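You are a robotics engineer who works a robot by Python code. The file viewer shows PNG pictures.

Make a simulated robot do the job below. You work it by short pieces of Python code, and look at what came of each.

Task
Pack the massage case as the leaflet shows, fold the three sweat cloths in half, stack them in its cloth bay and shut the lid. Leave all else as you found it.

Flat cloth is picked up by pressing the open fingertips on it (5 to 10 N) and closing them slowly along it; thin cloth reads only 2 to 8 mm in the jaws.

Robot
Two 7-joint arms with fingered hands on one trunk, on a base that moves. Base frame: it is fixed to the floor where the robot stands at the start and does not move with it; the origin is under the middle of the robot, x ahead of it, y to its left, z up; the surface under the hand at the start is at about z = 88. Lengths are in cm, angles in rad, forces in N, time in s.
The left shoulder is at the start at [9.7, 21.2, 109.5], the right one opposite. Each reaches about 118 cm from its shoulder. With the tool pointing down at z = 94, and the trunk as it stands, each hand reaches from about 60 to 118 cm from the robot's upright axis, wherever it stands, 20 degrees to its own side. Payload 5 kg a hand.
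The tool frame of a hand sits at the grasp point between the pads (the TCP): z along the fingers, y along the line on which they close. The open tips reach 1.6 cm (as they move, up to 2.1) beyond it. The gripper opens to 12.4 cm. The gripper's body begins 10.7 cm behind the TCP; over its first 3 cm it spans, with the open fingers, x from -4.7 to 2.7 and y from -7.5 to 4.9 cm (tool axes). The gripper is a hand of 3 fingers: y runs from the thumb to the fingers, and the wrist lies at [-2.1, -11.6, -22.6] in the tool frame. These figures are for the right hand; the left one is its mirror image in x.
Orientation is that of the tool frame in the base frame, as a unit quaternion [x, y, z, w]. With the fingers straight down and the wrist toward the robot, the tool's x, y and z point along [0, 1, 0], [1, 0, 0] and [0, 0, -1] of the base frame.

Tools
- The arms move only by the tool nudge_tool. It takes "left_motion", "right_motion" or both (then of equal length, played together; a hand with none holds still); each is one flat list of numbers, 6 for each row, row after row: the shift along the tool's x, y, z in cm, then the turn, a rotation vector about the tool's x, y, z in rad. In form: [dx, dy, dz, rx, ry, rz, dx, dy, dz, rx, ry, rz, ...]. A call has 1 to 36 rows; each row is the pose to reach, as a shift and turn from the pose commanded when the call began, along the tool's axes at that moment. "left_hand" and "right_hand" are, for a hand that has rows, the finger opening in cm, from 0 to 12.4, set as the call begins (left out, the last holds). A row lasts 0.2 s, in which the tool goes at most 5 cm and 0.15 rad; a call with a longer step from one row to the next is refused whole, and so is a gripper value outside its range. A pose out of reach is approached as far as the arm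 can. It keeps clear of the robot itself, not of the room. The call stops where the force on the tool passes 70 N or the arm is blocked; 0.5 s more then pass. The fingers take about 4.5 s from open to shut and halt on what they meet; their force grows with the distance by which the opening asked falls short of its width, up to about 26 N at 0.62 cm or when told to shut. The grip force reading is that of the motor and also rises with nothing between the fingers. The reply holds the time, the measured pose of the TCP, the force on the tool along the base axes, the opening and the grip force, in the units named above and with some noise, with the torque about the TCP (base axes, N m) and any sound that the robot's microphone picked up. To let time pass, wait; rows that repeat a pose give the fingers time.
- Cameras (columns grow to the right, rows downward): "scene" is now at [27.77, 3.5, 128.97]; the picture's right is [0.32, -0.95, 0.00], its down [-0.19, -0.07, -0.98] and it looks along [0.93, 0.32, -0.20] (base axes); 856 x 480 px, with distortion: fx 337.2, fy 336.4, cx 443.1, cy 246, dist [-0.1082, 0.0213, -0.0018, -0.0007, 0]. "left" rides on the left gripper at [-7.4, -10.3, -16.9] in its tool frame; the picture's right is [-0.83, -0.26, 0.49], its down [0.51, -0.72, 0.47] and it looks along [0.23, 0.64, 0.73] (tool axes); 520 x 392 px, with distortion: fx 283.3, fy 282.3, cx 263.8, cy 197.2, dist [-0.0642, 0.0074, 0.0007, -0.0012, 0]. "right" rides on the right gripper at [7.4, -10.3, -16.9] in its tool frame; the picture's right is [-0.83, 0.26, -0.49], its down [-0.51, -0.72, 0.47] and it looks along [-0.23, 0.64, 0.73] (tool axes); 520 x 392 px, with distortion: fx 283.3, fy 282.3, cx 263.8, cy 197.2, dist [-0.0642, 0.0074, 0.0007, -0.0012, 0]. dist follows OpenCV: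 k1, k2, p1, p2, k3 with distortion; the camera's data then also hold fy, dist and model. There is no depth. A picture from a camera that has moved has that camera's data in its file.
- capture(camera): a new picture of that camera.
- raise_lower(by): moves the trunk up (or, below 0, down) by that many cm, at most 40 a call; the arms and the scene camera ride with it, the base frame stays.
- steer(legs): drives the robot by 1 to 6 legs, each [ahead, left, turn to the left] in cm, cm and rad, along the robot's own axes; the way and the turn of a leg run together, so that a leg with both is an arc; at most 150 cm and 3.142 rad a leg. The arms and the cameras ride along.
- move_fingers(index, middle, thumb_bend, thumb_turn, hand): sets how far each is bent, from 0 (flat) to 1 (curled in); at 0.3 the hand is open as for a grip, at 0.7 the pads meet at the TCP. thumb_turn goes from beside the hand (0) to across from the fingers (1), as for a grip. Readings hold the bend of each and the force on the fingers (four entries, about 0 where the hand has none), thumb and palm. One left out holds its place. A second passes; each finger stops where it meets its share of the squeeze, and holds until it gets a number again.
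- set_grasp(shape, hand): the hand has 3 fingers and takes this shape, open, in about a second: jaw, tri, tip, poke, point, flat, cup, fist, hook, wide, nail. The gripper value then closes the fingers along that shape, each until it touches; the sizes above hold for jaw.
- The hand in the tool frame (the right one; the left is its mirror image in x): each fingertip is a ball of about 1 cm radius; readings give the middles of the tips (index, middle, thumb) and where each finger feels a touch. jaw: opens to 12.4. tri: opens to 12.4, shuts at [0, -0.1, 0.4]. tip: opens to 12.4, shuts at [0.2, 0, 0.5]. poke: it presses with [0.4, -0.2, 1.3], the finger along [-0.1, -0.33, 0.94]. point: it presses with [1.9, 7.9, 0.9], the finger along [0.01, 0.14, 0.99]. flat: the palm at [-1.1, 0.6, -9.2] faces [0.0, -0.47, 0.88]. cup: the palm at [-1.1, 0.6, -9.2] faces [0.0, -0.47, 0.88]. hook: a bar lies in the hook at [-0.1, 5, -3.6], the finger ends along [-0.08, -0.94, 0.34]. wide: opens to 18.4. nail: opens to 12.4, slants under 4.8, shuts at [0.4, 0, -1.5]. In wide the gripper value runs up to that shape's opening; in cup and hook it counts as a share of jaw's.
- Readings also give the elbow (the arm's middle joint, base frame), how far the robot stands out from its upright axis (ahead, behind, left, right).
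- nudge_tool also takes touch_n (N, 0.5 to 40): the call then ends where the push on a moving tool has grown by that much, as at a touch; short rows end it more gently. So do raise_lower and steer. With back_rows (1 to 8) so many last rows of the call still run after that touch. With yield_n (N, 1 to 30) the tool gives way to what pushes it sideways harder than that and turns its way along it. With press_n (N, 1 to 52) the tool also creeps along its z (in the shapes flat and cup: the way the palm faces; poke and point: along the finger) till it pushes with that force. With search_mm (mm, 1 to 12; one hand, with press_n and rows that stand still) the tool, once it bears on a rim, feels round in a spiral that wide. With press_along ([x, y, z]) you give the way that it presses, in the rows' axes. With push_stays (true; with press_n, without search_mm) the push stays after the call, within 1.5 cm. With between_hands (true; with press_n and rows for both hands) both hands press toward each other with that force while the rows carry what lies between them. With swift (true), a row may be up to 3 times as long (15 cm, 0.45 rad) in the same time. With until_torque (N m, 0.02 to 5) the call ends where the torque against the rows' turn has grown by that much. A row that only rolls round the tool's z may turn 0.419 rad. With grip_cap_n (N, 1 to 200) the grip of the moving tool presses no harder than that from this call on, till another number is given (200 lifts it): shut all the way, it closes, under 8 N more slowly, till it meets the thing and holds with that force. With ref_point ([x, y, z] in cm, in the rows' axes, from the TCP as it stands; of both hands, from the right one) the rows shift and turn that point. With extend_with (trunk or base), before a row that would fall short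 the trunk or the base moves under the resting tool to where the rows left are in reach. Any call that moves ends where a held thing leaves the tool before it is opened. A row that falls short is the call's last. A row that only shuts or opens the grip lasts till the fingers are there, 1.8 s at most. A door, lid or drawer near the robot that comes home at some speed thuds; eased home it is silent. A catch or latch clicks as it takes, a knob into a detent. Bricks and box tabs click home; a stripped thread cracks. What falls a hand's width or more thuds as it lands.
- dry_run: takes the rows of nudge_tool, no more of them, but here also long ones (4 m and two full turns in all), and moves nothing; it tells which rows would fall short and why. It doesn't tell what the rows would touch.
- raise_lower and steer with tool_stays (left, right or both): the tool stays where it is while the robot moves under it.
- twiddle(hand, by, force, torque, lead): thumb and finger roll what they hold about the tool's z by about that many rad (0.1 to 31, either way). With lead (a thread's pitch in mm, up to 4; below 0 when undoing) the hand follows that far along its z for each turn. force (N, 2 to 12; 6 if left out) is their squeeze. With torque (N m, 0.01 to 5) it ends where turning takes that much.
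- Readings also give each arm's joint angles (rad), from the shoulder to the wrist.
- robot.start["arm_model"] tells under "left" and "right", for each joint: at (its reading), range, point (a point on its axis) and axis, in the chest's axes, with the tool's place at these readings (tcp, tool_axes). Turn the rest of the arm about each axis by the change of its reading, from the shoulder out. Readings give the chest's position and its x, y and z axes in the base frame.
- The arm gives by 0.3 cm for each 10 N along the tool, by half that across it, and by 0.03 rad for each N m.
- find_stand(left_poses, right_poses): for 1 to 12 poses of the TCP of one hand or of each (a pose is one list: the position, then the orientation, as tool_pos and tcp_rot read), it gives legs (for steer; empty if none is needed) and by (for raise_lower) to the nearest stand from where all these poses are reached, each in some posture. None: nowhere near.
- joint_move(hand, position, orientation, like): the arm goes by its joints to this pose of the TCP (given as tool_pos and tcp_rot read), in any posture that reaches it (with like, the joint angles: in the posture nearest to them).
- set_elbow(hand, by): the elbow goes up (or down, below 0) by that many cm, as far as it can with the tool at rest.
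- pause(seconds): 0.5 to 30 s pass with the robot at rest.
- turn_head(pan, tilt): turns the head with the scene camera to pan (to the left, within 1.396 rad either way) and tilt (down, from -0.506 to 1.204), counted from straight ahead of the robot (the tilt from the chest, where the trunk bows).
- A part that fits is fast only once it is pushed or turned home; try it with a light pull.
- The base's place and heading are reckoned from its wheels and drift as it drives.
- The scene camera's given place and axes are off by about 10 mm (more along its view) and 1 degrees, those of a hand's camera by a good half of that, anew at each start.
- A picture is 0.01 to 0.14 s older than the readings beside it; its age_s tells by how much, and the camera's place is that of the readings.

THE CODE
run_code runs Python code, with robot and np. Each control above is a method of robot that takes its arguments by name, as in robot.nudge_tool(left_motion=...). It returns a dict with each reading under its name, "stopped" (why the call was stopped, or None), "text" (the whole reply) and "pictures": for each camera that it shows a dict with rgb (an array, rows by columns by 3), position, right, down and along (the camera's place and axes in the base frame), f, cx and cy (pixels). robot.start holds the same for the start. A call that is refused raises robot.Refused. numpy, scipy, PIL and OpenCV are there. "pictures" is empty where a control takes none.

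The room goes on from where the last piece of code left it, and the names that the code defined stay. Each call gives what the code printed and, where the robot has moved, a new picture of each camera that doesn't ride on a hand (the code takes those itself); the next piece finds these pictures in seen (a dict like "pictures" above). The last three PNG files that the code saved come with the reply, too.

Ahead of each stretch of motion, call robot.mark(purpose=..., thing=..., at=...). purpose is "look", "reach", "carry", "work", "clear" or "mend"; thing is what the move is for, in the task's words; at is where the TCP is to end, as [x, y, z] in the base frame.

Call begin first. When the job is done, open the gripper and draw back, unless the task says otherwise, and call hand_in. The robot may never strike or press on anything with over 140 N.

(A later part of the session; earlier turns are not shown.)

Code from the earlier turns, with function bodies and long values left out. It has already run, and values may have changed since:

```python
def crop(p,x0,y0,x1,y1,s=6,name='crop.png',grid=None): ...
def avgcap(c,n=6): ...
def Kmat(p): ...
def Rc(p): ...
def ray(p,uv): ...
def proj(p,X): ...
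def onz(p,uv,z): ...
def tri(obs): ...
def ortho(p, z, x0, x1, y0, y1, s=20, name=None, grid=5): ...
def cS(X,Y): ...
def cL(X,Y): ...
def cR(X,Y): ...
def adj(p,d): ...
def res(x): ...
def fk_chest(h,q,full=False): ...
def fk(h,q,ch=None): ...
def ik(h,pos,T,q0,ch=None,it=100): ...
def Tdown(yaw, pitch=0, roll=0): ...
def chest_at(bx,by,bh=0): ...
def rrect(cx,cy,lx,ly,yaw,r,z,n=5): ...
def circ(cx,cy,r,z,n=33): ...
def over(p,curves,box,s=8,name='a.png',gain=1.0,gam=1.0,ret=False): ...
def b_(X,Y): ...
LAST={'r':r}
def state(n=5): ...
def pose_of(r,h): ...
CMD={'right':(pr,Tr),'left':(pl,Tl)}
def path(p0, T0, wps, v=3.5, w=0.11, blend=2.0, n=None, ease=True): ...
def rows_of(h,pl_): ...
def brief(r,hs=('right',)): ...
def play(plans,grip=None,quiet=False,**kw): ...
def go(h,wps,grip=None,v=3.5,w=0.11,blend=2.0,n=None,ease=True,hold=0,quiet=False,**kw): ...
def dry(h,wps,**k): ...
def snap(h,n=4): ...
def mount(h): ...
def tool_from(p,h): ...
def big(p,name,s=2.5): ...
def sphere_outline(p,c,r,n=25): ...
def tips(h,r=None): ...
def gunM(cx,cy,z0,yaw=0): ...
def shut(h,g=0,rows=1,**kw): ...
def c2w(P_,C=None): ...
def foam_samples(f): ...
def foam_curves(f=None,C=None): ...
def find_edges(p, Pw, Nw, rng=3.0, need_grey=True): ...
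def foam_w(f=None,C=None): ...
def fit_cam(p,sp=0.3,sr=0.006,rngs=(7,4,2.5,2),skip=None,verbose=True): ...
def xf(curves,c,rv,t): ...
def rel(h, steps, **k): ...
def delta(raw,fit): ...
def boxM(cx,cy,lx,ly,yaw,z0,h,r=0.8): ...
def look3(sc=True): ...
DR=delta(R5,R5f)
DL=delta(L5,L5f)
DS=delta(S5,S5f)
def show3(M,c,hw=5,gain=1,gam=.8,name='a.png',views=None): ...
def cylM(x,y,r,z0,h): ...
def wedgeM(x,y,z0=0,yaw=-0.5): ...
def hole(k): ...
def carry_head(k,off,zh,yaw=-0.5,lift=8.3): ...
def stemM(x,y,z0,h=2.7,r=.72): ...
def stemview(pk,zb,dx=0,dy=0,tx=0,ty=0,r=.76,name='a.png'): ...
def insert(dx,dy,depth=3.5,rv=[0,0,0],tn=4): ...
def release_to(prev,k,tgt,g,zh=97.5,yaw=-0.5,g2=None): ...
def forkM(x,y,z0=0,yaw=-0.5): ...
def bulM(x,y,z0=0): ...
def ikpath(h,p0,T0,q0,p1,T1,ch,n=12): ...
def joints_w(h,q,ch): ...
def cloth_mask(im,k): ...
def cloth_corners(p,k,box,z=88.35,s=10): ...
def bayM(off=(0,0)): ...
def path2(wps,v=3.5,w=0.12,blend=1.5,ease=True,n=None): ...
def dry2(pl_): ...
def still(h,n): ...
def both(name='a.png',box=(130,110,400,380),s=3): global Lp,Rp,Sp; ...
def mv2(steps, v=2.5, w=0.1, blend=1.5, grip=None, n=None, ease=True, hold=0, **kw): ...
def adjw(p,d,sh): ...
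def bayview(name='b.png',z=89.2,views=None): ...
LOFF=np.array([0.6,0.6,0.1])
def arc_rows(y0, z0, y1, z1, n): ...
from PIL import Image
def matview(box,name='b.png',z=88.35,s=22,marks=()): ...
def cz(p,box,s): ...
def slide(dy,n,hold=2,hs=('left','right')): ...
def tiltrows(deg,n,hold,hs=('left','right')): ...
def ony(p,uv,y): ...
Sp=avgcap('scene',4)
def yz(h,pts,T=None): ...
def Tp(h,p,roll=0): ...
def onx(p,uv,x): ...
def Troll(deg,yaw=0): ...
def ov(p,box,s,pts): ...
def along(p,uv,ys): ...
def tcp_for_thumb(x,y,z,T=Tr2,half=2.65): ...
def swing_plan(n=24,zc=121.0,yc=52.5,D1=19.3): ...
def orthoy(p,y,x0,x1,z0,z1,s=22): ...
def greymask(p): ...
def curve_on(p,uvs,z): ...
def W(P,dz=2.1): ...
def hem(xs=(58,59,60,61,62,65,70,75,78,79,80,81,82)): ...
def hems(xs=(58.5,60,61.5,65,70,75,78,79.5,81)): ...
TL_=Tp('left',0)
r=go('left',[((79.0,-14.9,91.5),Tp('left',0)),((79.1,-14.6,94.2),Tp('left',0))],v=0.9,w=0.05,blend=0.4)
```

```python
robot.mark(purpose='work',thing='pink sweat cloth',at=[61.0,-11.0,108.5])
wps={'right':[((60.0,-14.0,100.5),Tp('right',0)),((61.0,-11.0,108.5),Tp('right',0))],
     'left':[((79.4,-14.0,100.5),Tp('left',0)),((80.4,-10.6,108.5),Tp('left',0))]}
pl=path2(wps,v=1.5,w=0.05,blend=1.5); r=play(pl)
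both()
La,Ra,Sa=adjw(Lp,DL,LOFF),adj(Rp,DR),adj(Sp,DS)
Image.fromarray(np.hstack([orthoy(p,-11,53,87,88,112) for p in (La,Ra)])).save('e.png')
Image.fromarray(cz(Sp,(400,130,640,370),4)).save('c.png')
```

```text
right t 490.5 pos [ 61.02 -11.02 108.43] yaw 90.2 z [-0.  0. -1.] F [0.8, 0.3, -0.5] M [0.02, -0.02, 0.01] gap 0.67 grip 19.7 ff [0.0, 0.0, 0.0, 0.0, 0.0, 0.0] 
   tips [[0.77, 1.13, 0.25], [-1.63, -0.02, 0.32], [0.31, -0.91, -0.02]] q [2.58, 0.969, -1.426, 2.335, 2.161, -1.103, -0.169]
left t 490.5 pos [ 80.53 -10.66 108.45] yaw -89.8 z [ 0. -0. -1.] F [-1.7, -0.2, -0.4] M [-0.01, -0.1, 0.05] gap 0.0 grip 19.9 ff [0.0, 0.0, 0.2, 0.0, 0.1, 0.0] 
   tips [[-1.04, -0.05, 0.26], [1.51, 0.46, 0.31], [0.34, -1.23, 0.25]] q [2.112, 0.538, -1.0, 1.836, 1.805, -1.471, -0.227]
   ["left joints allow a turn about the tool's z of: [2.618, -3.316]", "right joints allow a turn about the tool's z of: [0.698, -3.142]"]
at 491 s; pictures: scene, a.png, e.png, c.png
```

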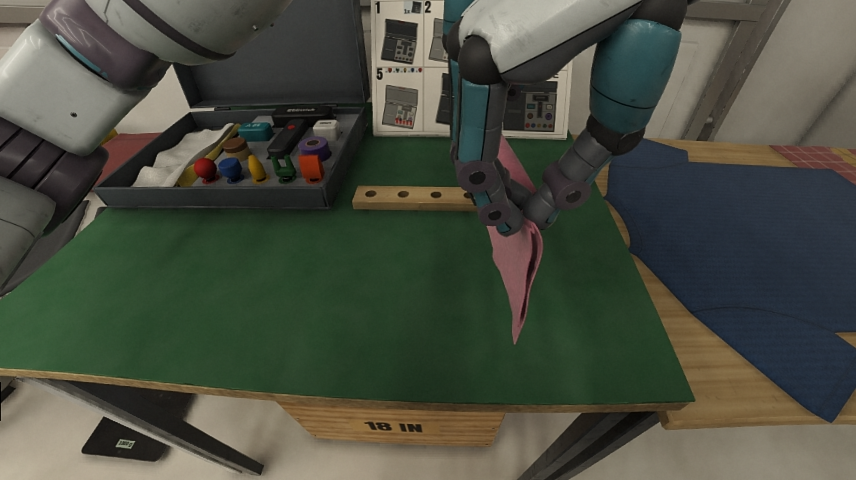

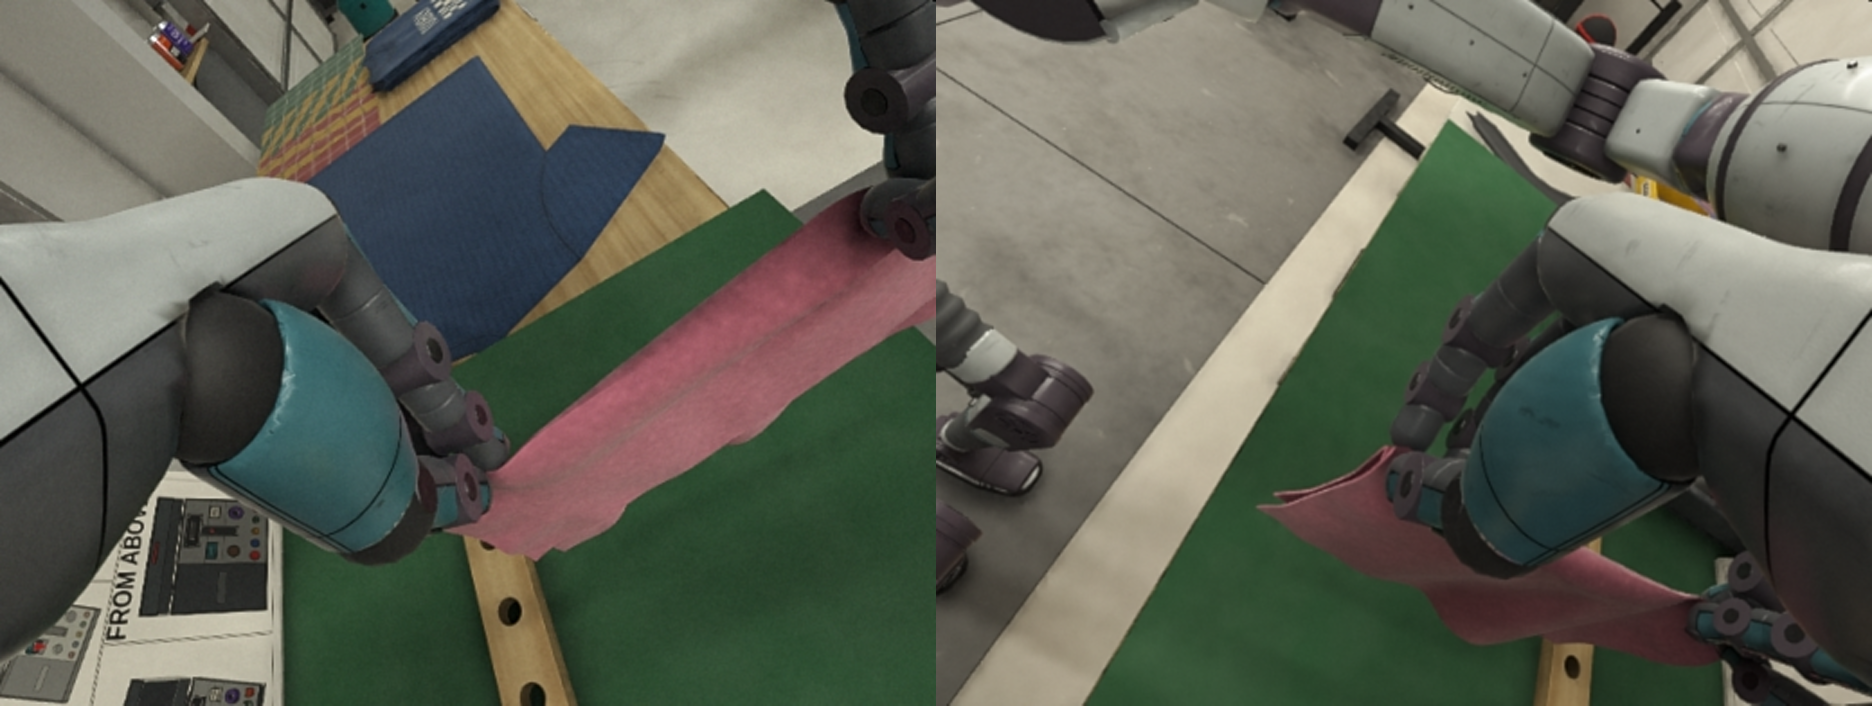

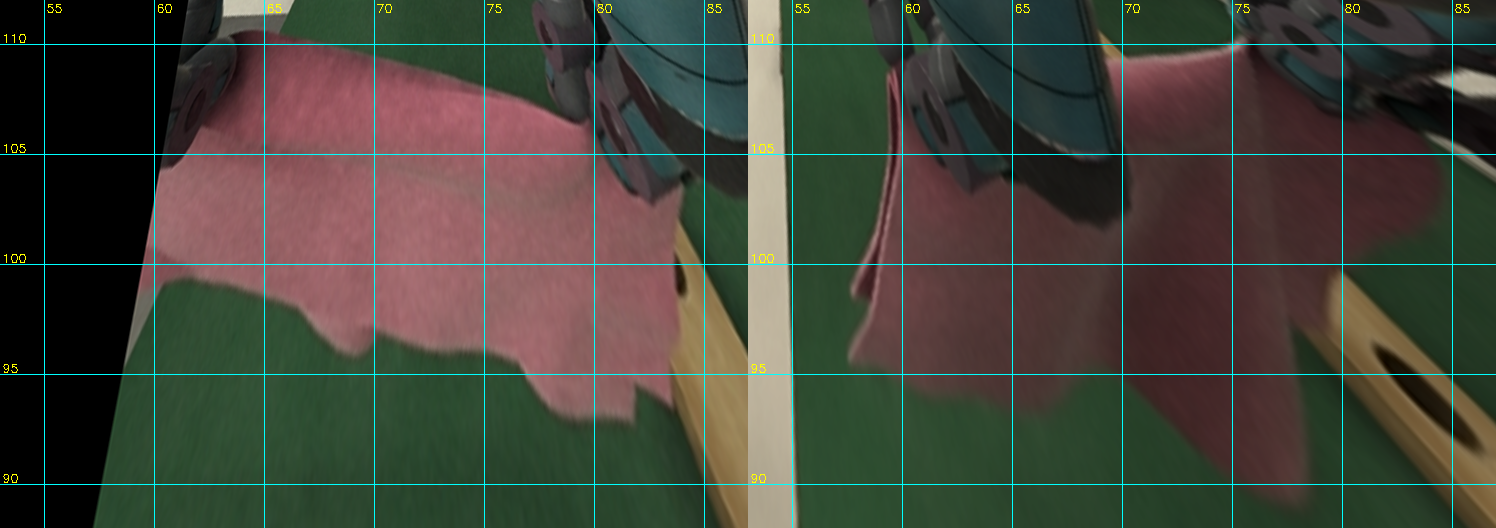

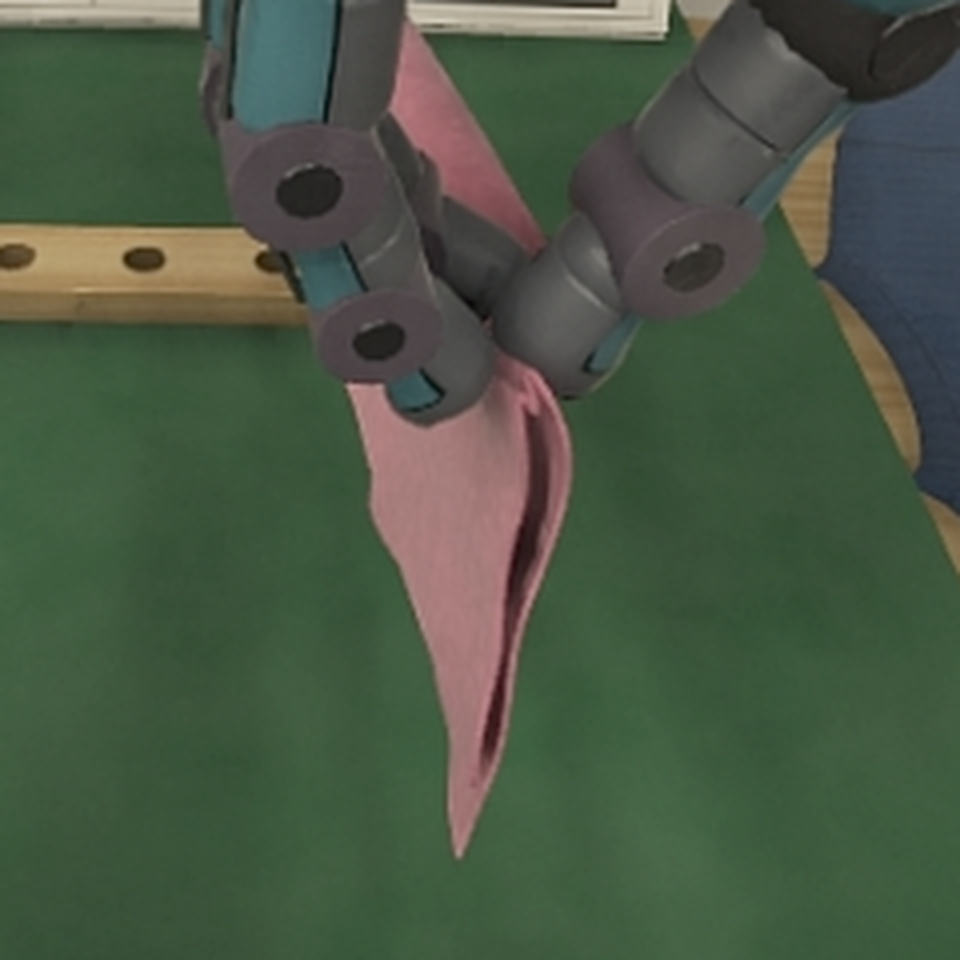

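```python
Lq=avgcap('left',4); Rq=avgcap('right',4); Sq=avgcap('scene',4)
La,Ra,Sa=adjw(Lq,DL,LOFF),adj(Rq,DR),adj(Sq,DS)
Image.fromarray(cz(Lq,(230,90,520,330),6)).save('c.png')
Image.fromarray(cz(Rq,(165,230,465,392),6)).save('d.png')
print('near right',tri([(Ra,((1257-936)/1.8,508/1.8)),(Sa,(400+459/4,130+858/4))]))
print('near left',tri([(Ra,((1274-936)/1.8,495/1.8)),(Sa,(400+474/4,130+790/4))]))
for nm,uv in (('A',(537/1.8,561/1.8)),('B',(565/1.8,551/1.8))):
    for z in (98,97,96,95,94):
        P=onz(La,uv,z); print(nm,P.round(1),((proj(Ra,P)-[165,230])*6).round(0))
```

```text
near right (array([ 57.27, -11.72,  97.08]), [array([-2.6,  0.5]), array([-1.7, -2.4])])
near left (array([ 57.4 , -11.63,  99.7 ]), [array([-2.8,  0.6]), array([-1.9, -2.7])])
A [81.9 -9.5 98. ] [1209.  726.]
A [82.3 -9.8 97. ] [1184.  752.]
A [ 82.6 -10.1  96. ] [1160.  776.]
A [ 83.  -10.4  95. ] [1137.  800.]
A [ 83.3 -10.8  94. ] [1114.  823.]
B [80.3 -9.3 98. ] [1151.  689.]
B [80.5 -9.6 97. ] [1124.  714.]
B [80.8 -9.9 96. ] [1099.  738.]
B [ 81.1 -10.3  95. ] [1074.  762.]
B [ 81.4 -10.6  94. ] [1050.  784.]
at 491 s; pictures: c.png, d.png
```

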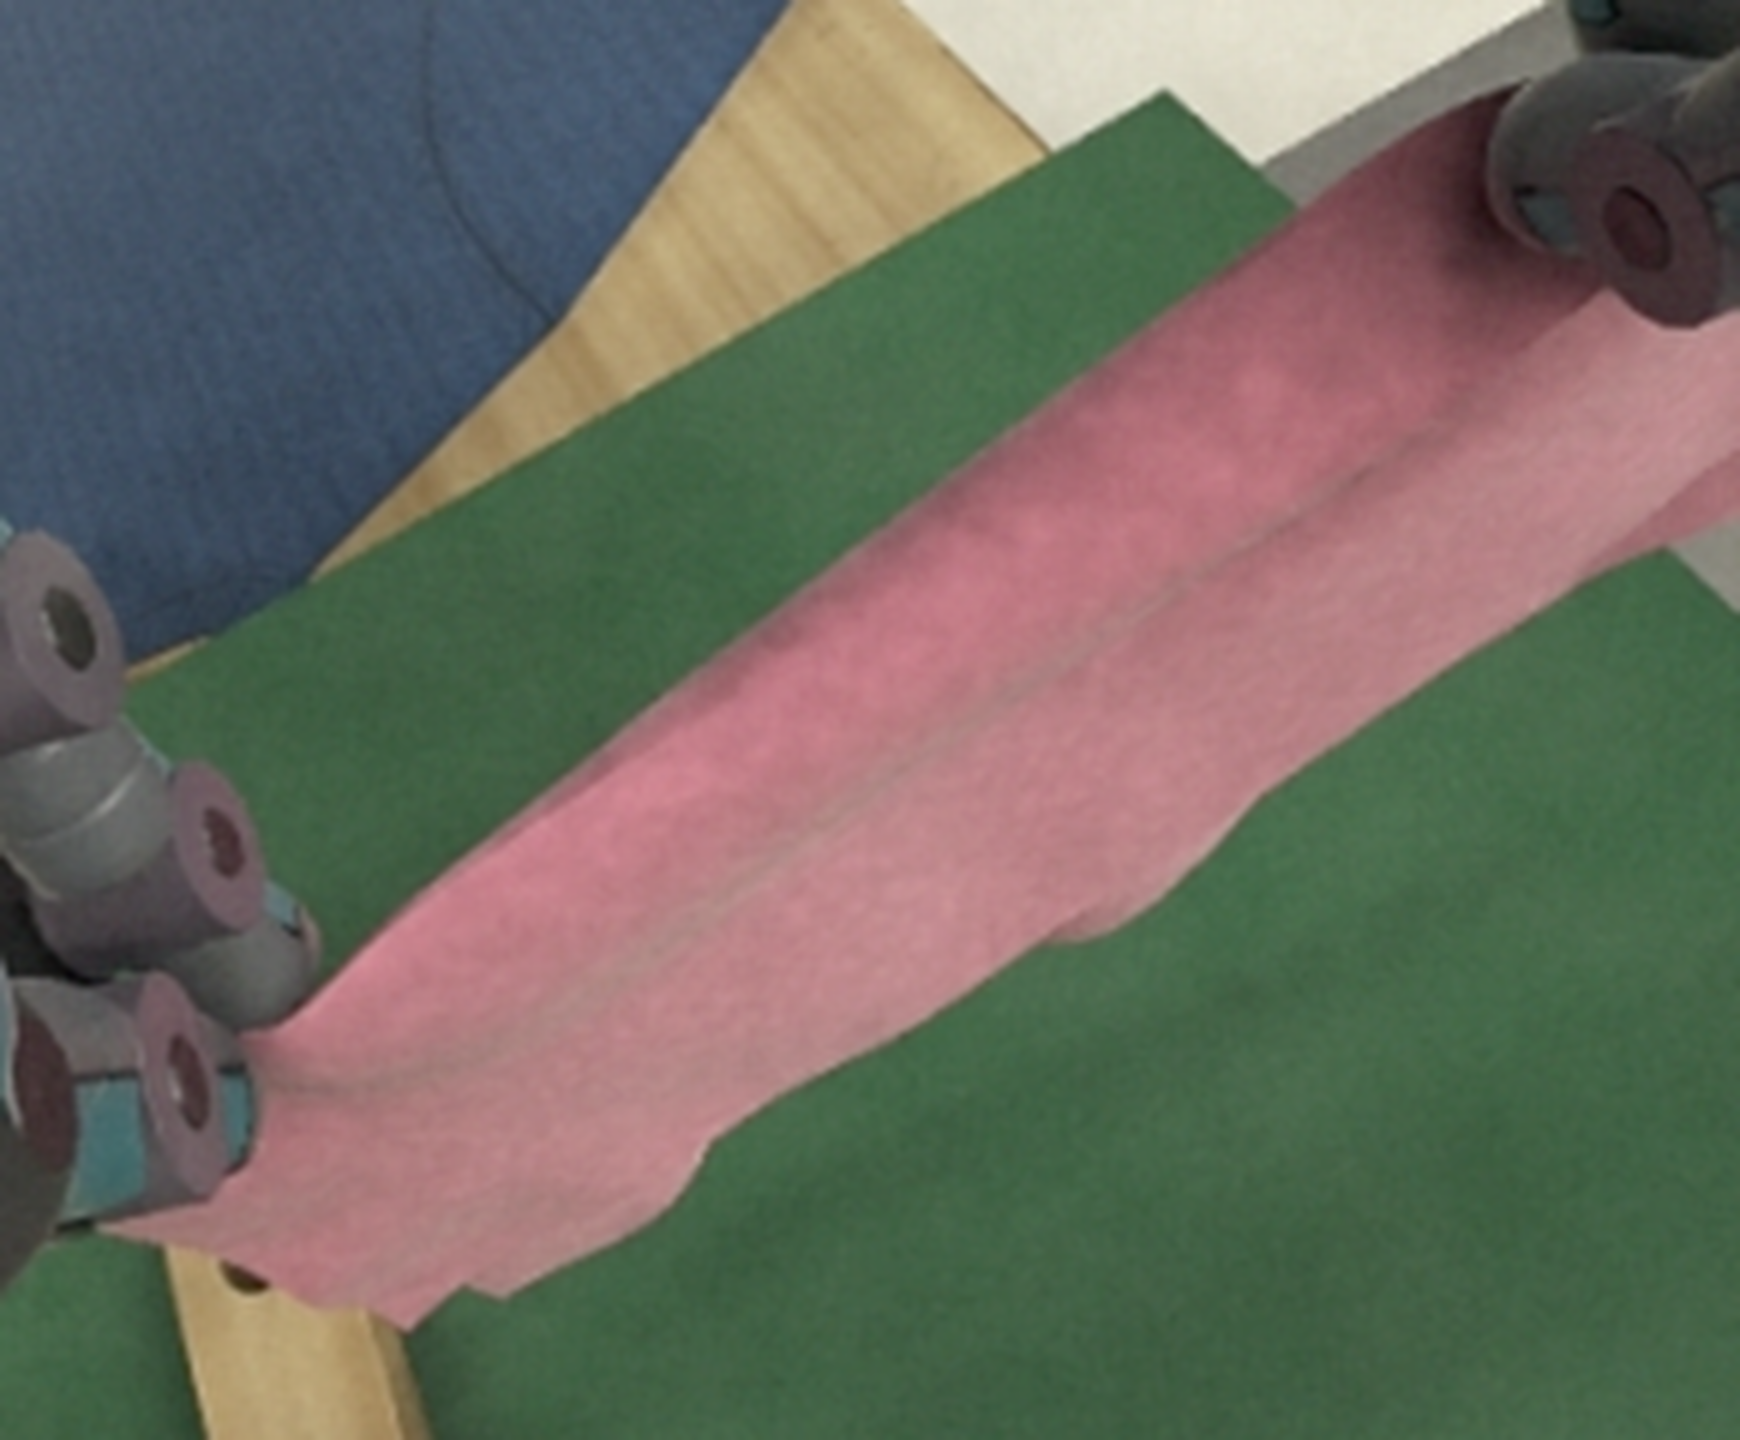

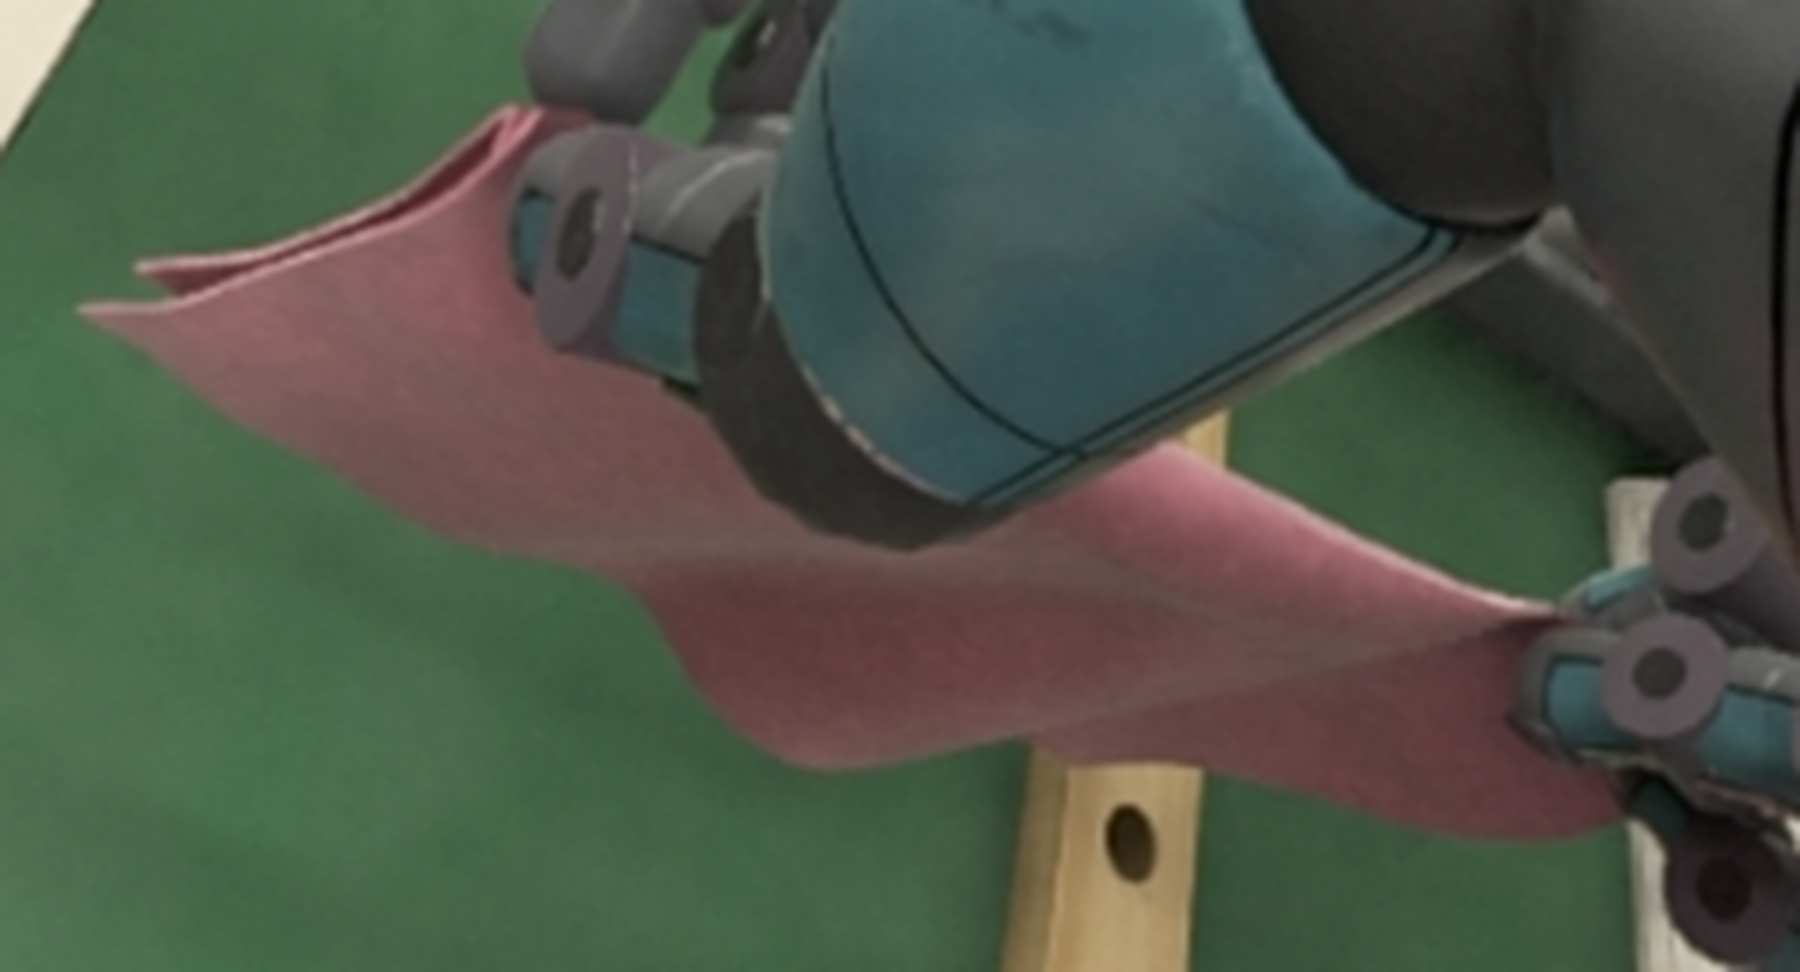

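```python
robot.mark(purpose='carry',thing='pink sweat cloth',at=[92.7,53.5,106.6])
r=robot.steer(legs=[[0.0,59.5,0.0]]); LAST['r']=r
for h in ('left','right'): CMD[h]=pose_of(r,h)
brief(r,('left','right')); print(r['robot x, y, heading'],r['left_elbow'],r['right_elbow'])
both(); bayview('b.png',z=92.8)
```

```text
left t 496.5 pos [ 80.63  47.89 108.45] yaw -90.8 z [ 0. -0. -1.] F [-1.5, 0.0, 0.0] M [-0.03, -0.09, 0.06] gap 0.0 grip 20.0 ff [0.1, 0.0, 0.1, 0.1, 0.1, 0.0] 
   tips [[-1.04, -0.05, 0.26], [1.51, 0.46, 0.31], [0.34, -1.23, 0.25]] q [2.112, 0.536, -1.0, 1.838, 1.803, -1.47, -0.225]
right t 496.5 pos [ 61.11  47.95 108.43] yaw 89.1 z [ 0.  0. -1.] F [1.0, 0.2, -0.1] M [-0.01, 0.02, 0.04] gap 0.67 grip 19.6 ff [0.0, 0.1, 0.0, 0.1, 0.0, 0.1] 
   tips [[0.77, 1.13, 0.25], [-1.63, -0.02, 0.32], [0.31, -0.91, -0.02]] q [2.58, 0.969, -1.426, 2.335, 2.161, -1.103, -0.169]
[17.18, 53.75, -0.025] [70.21, 95.5, 108.5] [52.7, -5.7, 121.82]
at 498 s; pictures: scene, a.png, b.png
```

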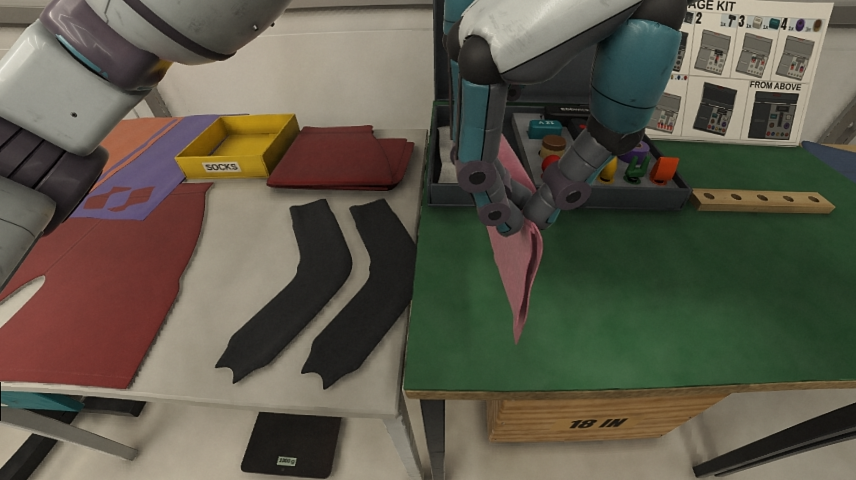

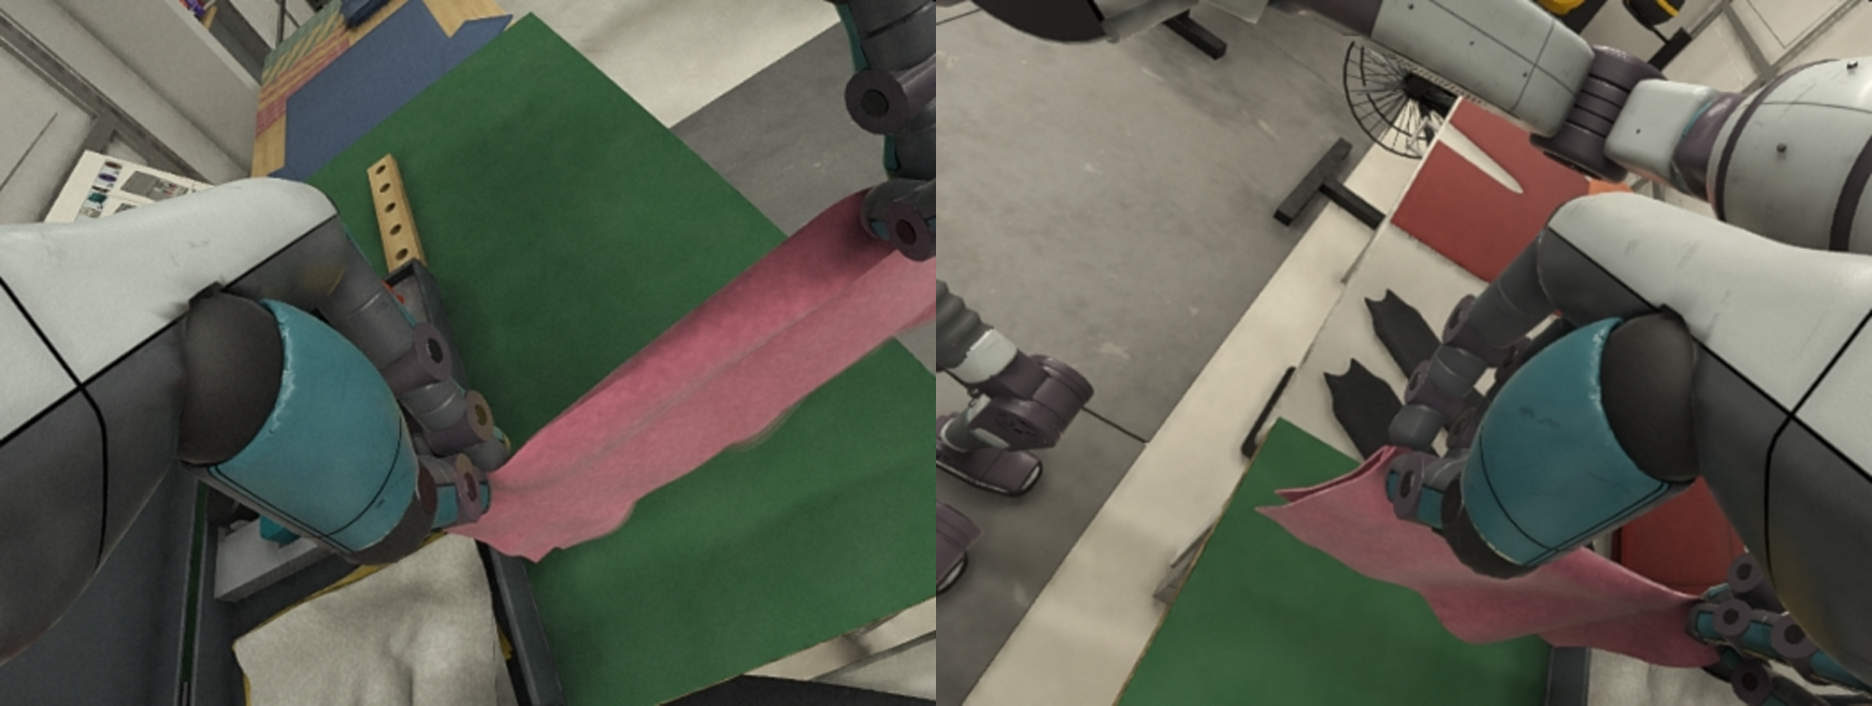

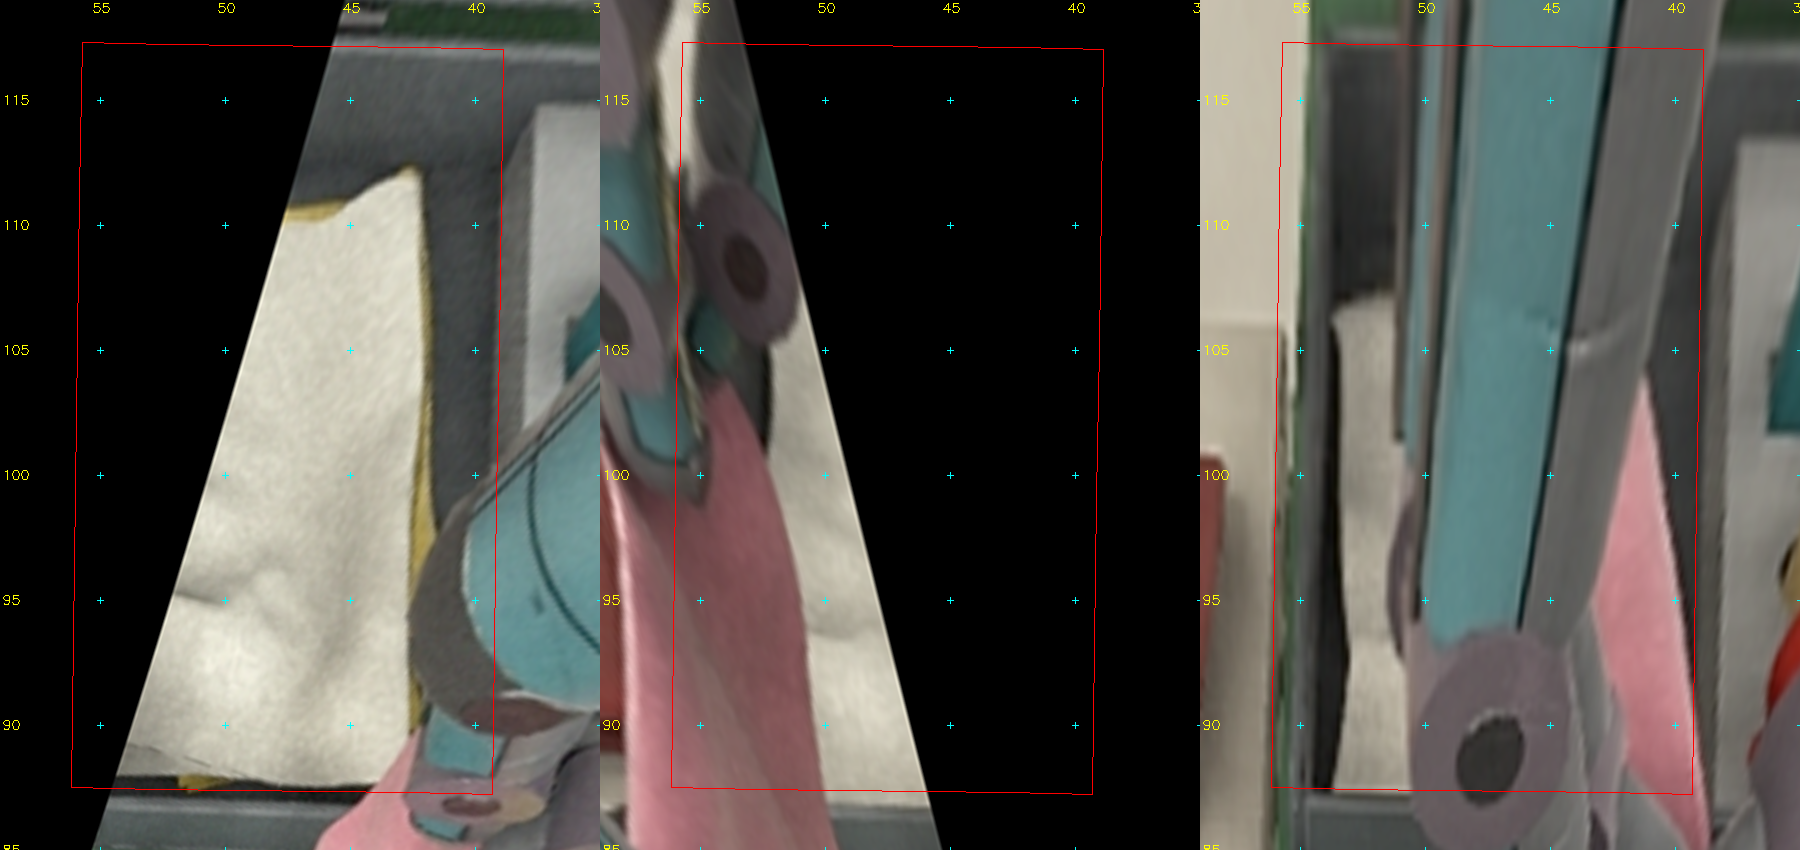

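```python
wps={'right':[((68,48.6,108.2),Tp('right',0)),((92.6,51.5,106.4),Tp('right',0))],
     'left':[((87.4,48.6,109.0),Tp('left',2)),((111.95,51.0,108.4),Tp('left',8))]}
pl=path2(wps,v=3.0,w=0.05,blend=2); dry2(pl)
print([round(float(np.linalg.norm(a[0]-b[0])),2) for a,b in zip(pl['left'],pl['right'])])
r=play(pl); both(); bayview('b.png',z=92.8); bayview('c.png',z=89.6)
```

```text
13 every row is in reach
left fingertips at the last pose, as now bent (base frame): [[110.9, 51.1, 107.9], [113.5, 50.6, 108.3], [112.3, 52.2, 108.1]]
right fingertips at the last pose, as now bent (base frame): [[91.8, 52.6, 106.2], [94.2, 51.5, 106.0], [92.3, 50.6, 106.4]]
[19.51, 19.49, 19.47, 19.45, 19.45, 19.45, 19.45, 19.45, 19.45, 19.45, 19.45, 19.46, 19.46]
right t 501.4 pos [ 92.63  51.59 106.36] yaw 90.3 z [-0.  0. -1.] F [1.2, 0.0, -0.3] M [0.02, 0.06, 0.04] gap 0.67 grip 20.6 ff [0.0, 0.0, 0.1, 0.0, 0.1, 0.0] 
   tips [[0.77, 1.13, 0.25], [-1.63, -0.02, 0.32], [0.31, -0.91, -0.02]] q [2.407, 0.59, -1.487, 1.515, 2.135, -1.264, -0.668]
left t 501.4 pos [111.87  51.1  108.38] yaw -90.2 z [ 0.14 -0.   -0.99] F [-1.5, -0.2, -0.4] M [-0.02, -0.08, 0.05] gap 0.0 grip 20.3 ff [0.1, 0.1, 0.0, 0.0, 0.1, 0.0] 
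   tips [[-1.04, -0.05, 0.26], [1.51, 0.46, 0.31], [0.32, -1.17, 0.23]] q [2.244, 0.222, -1.044, 0.808, 1.693, -1.524, -0.979]
   ["left joints allow a turn about the tool's z of: [0.349, -1.222]", "right joints allow a turn about the tool's z of: [2.269, -1.745]"]
at 502 s; pictures: scene, a.png, b.png, c.png
```

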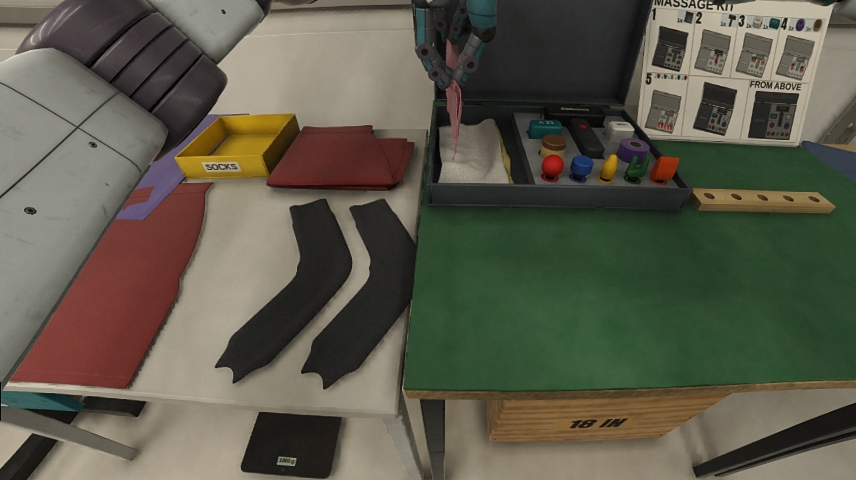

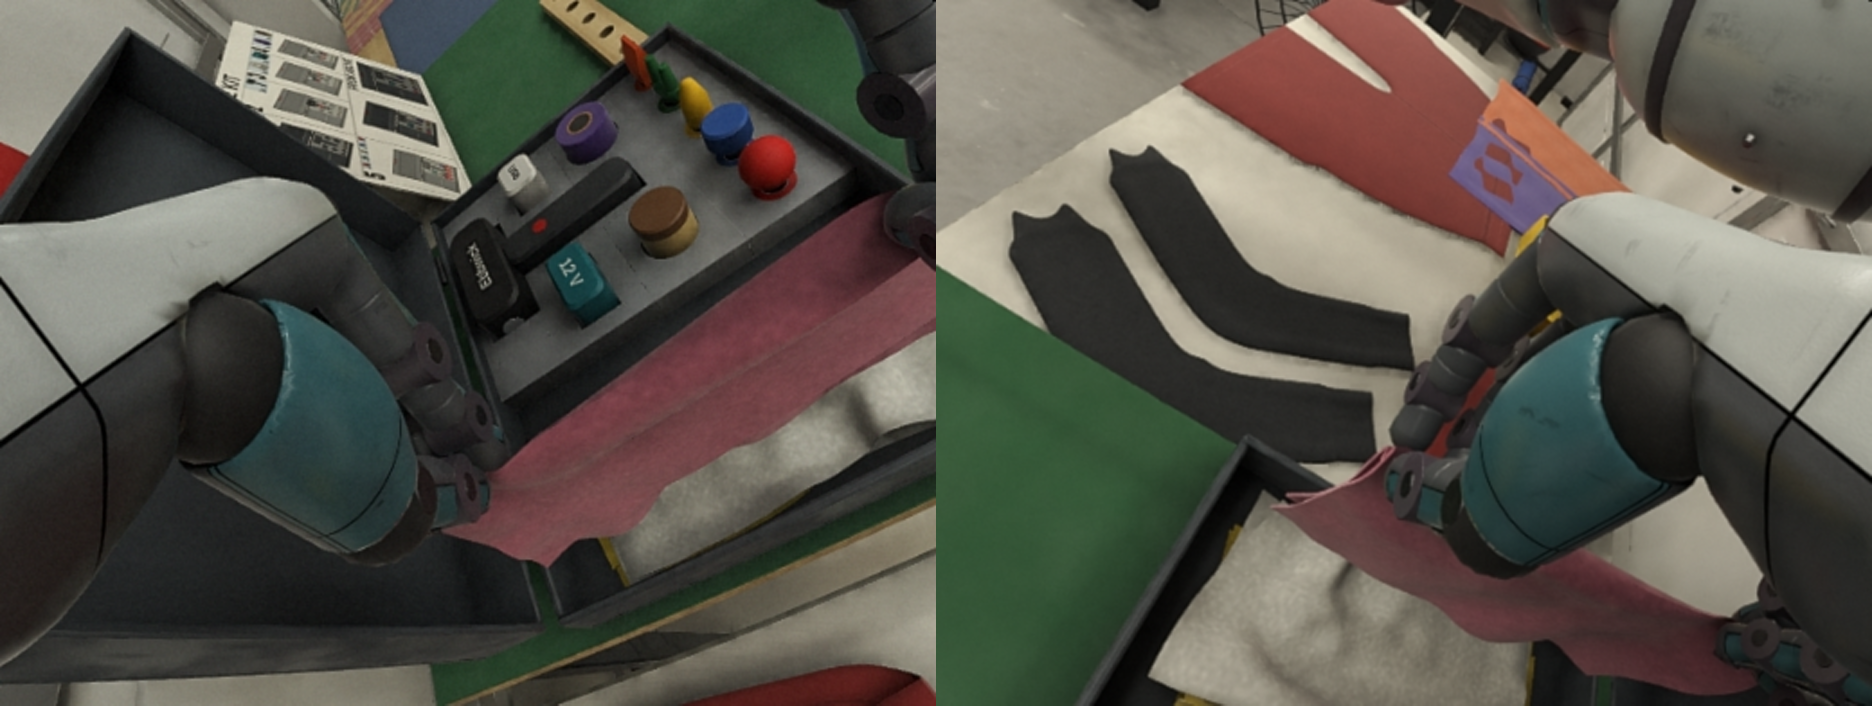

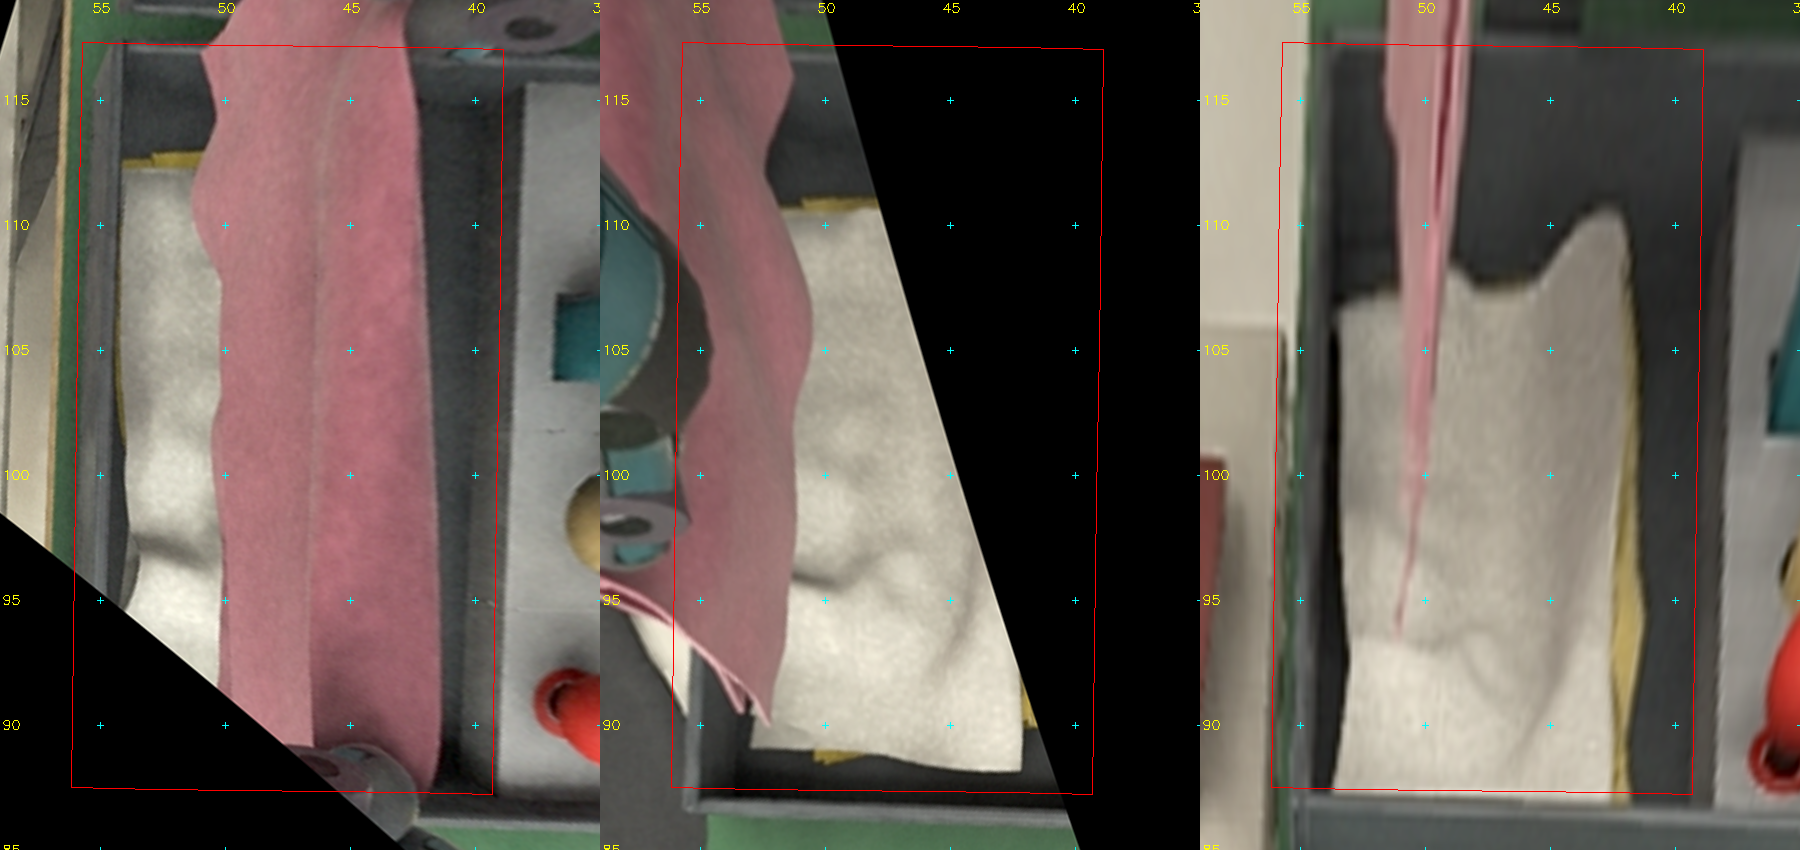

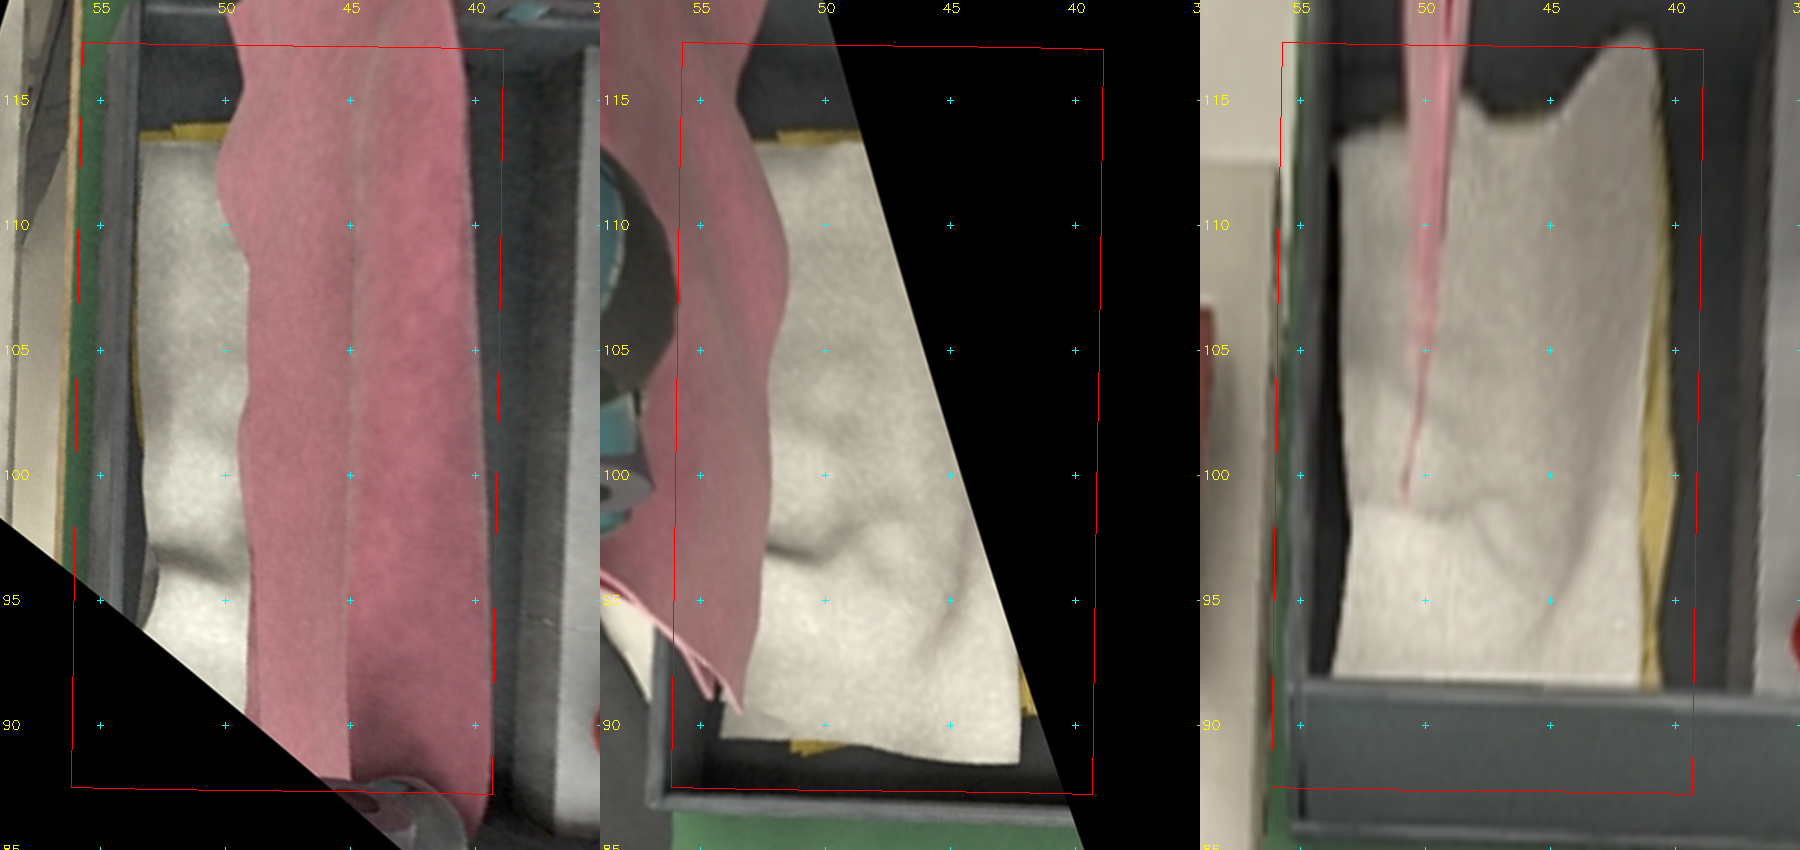

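```python
Lq=avgcap('left',4); Rq=avgcap('right',4); Sq=avgcap('scene',4)
La,Ra,Sa=adjw(Lq,DL,LOFF),adj(Rq,DR),adj(Sq,DS)
Image.fromarray(np.hstack([cz(Lq,(240,200,440,330),7),cz(Sq,(425,35,505,165),7)])).save('c.png')
Image.fromarray(cz(Rq,(165,230,465,392),6)).save('d.png')
print('near long',tri([(Ra,((1271-936)/1.8,507/1.8)),(Sa,(454,158.5))]))
print('far long',tri([(Ra,((1583-936)/1.8,676/1.8)),(La,(573/1.8,541/1.8))]))
for z in (98,97,96,95): print(onz(La,(546/1.8,567/1.8),z).round(1),onz(Ra,((1286-936)/1.8,496/1.8),z).round(1))
```

```text
near long (array([89.59, 51.14, 95.7 ]), [array([-0.4,  0.5]), array([-0.3, -0.2])])
far long (array([114.09,  50.7 ,  94.22]), [array([-1. , -1.1]), array([-1.5, -0.5])])
[114.4  52.6  98. ] [89.7 51.2 98. ]
[114.9  52.3  97. ] [89.9 51.6 97. ]
[115.4  52.   96. ] [90. 52. 96.]
[115.9  51.7  95. ] [90.2 52.4 95. ]
at 502 s; pictures: c.png, d.png
```

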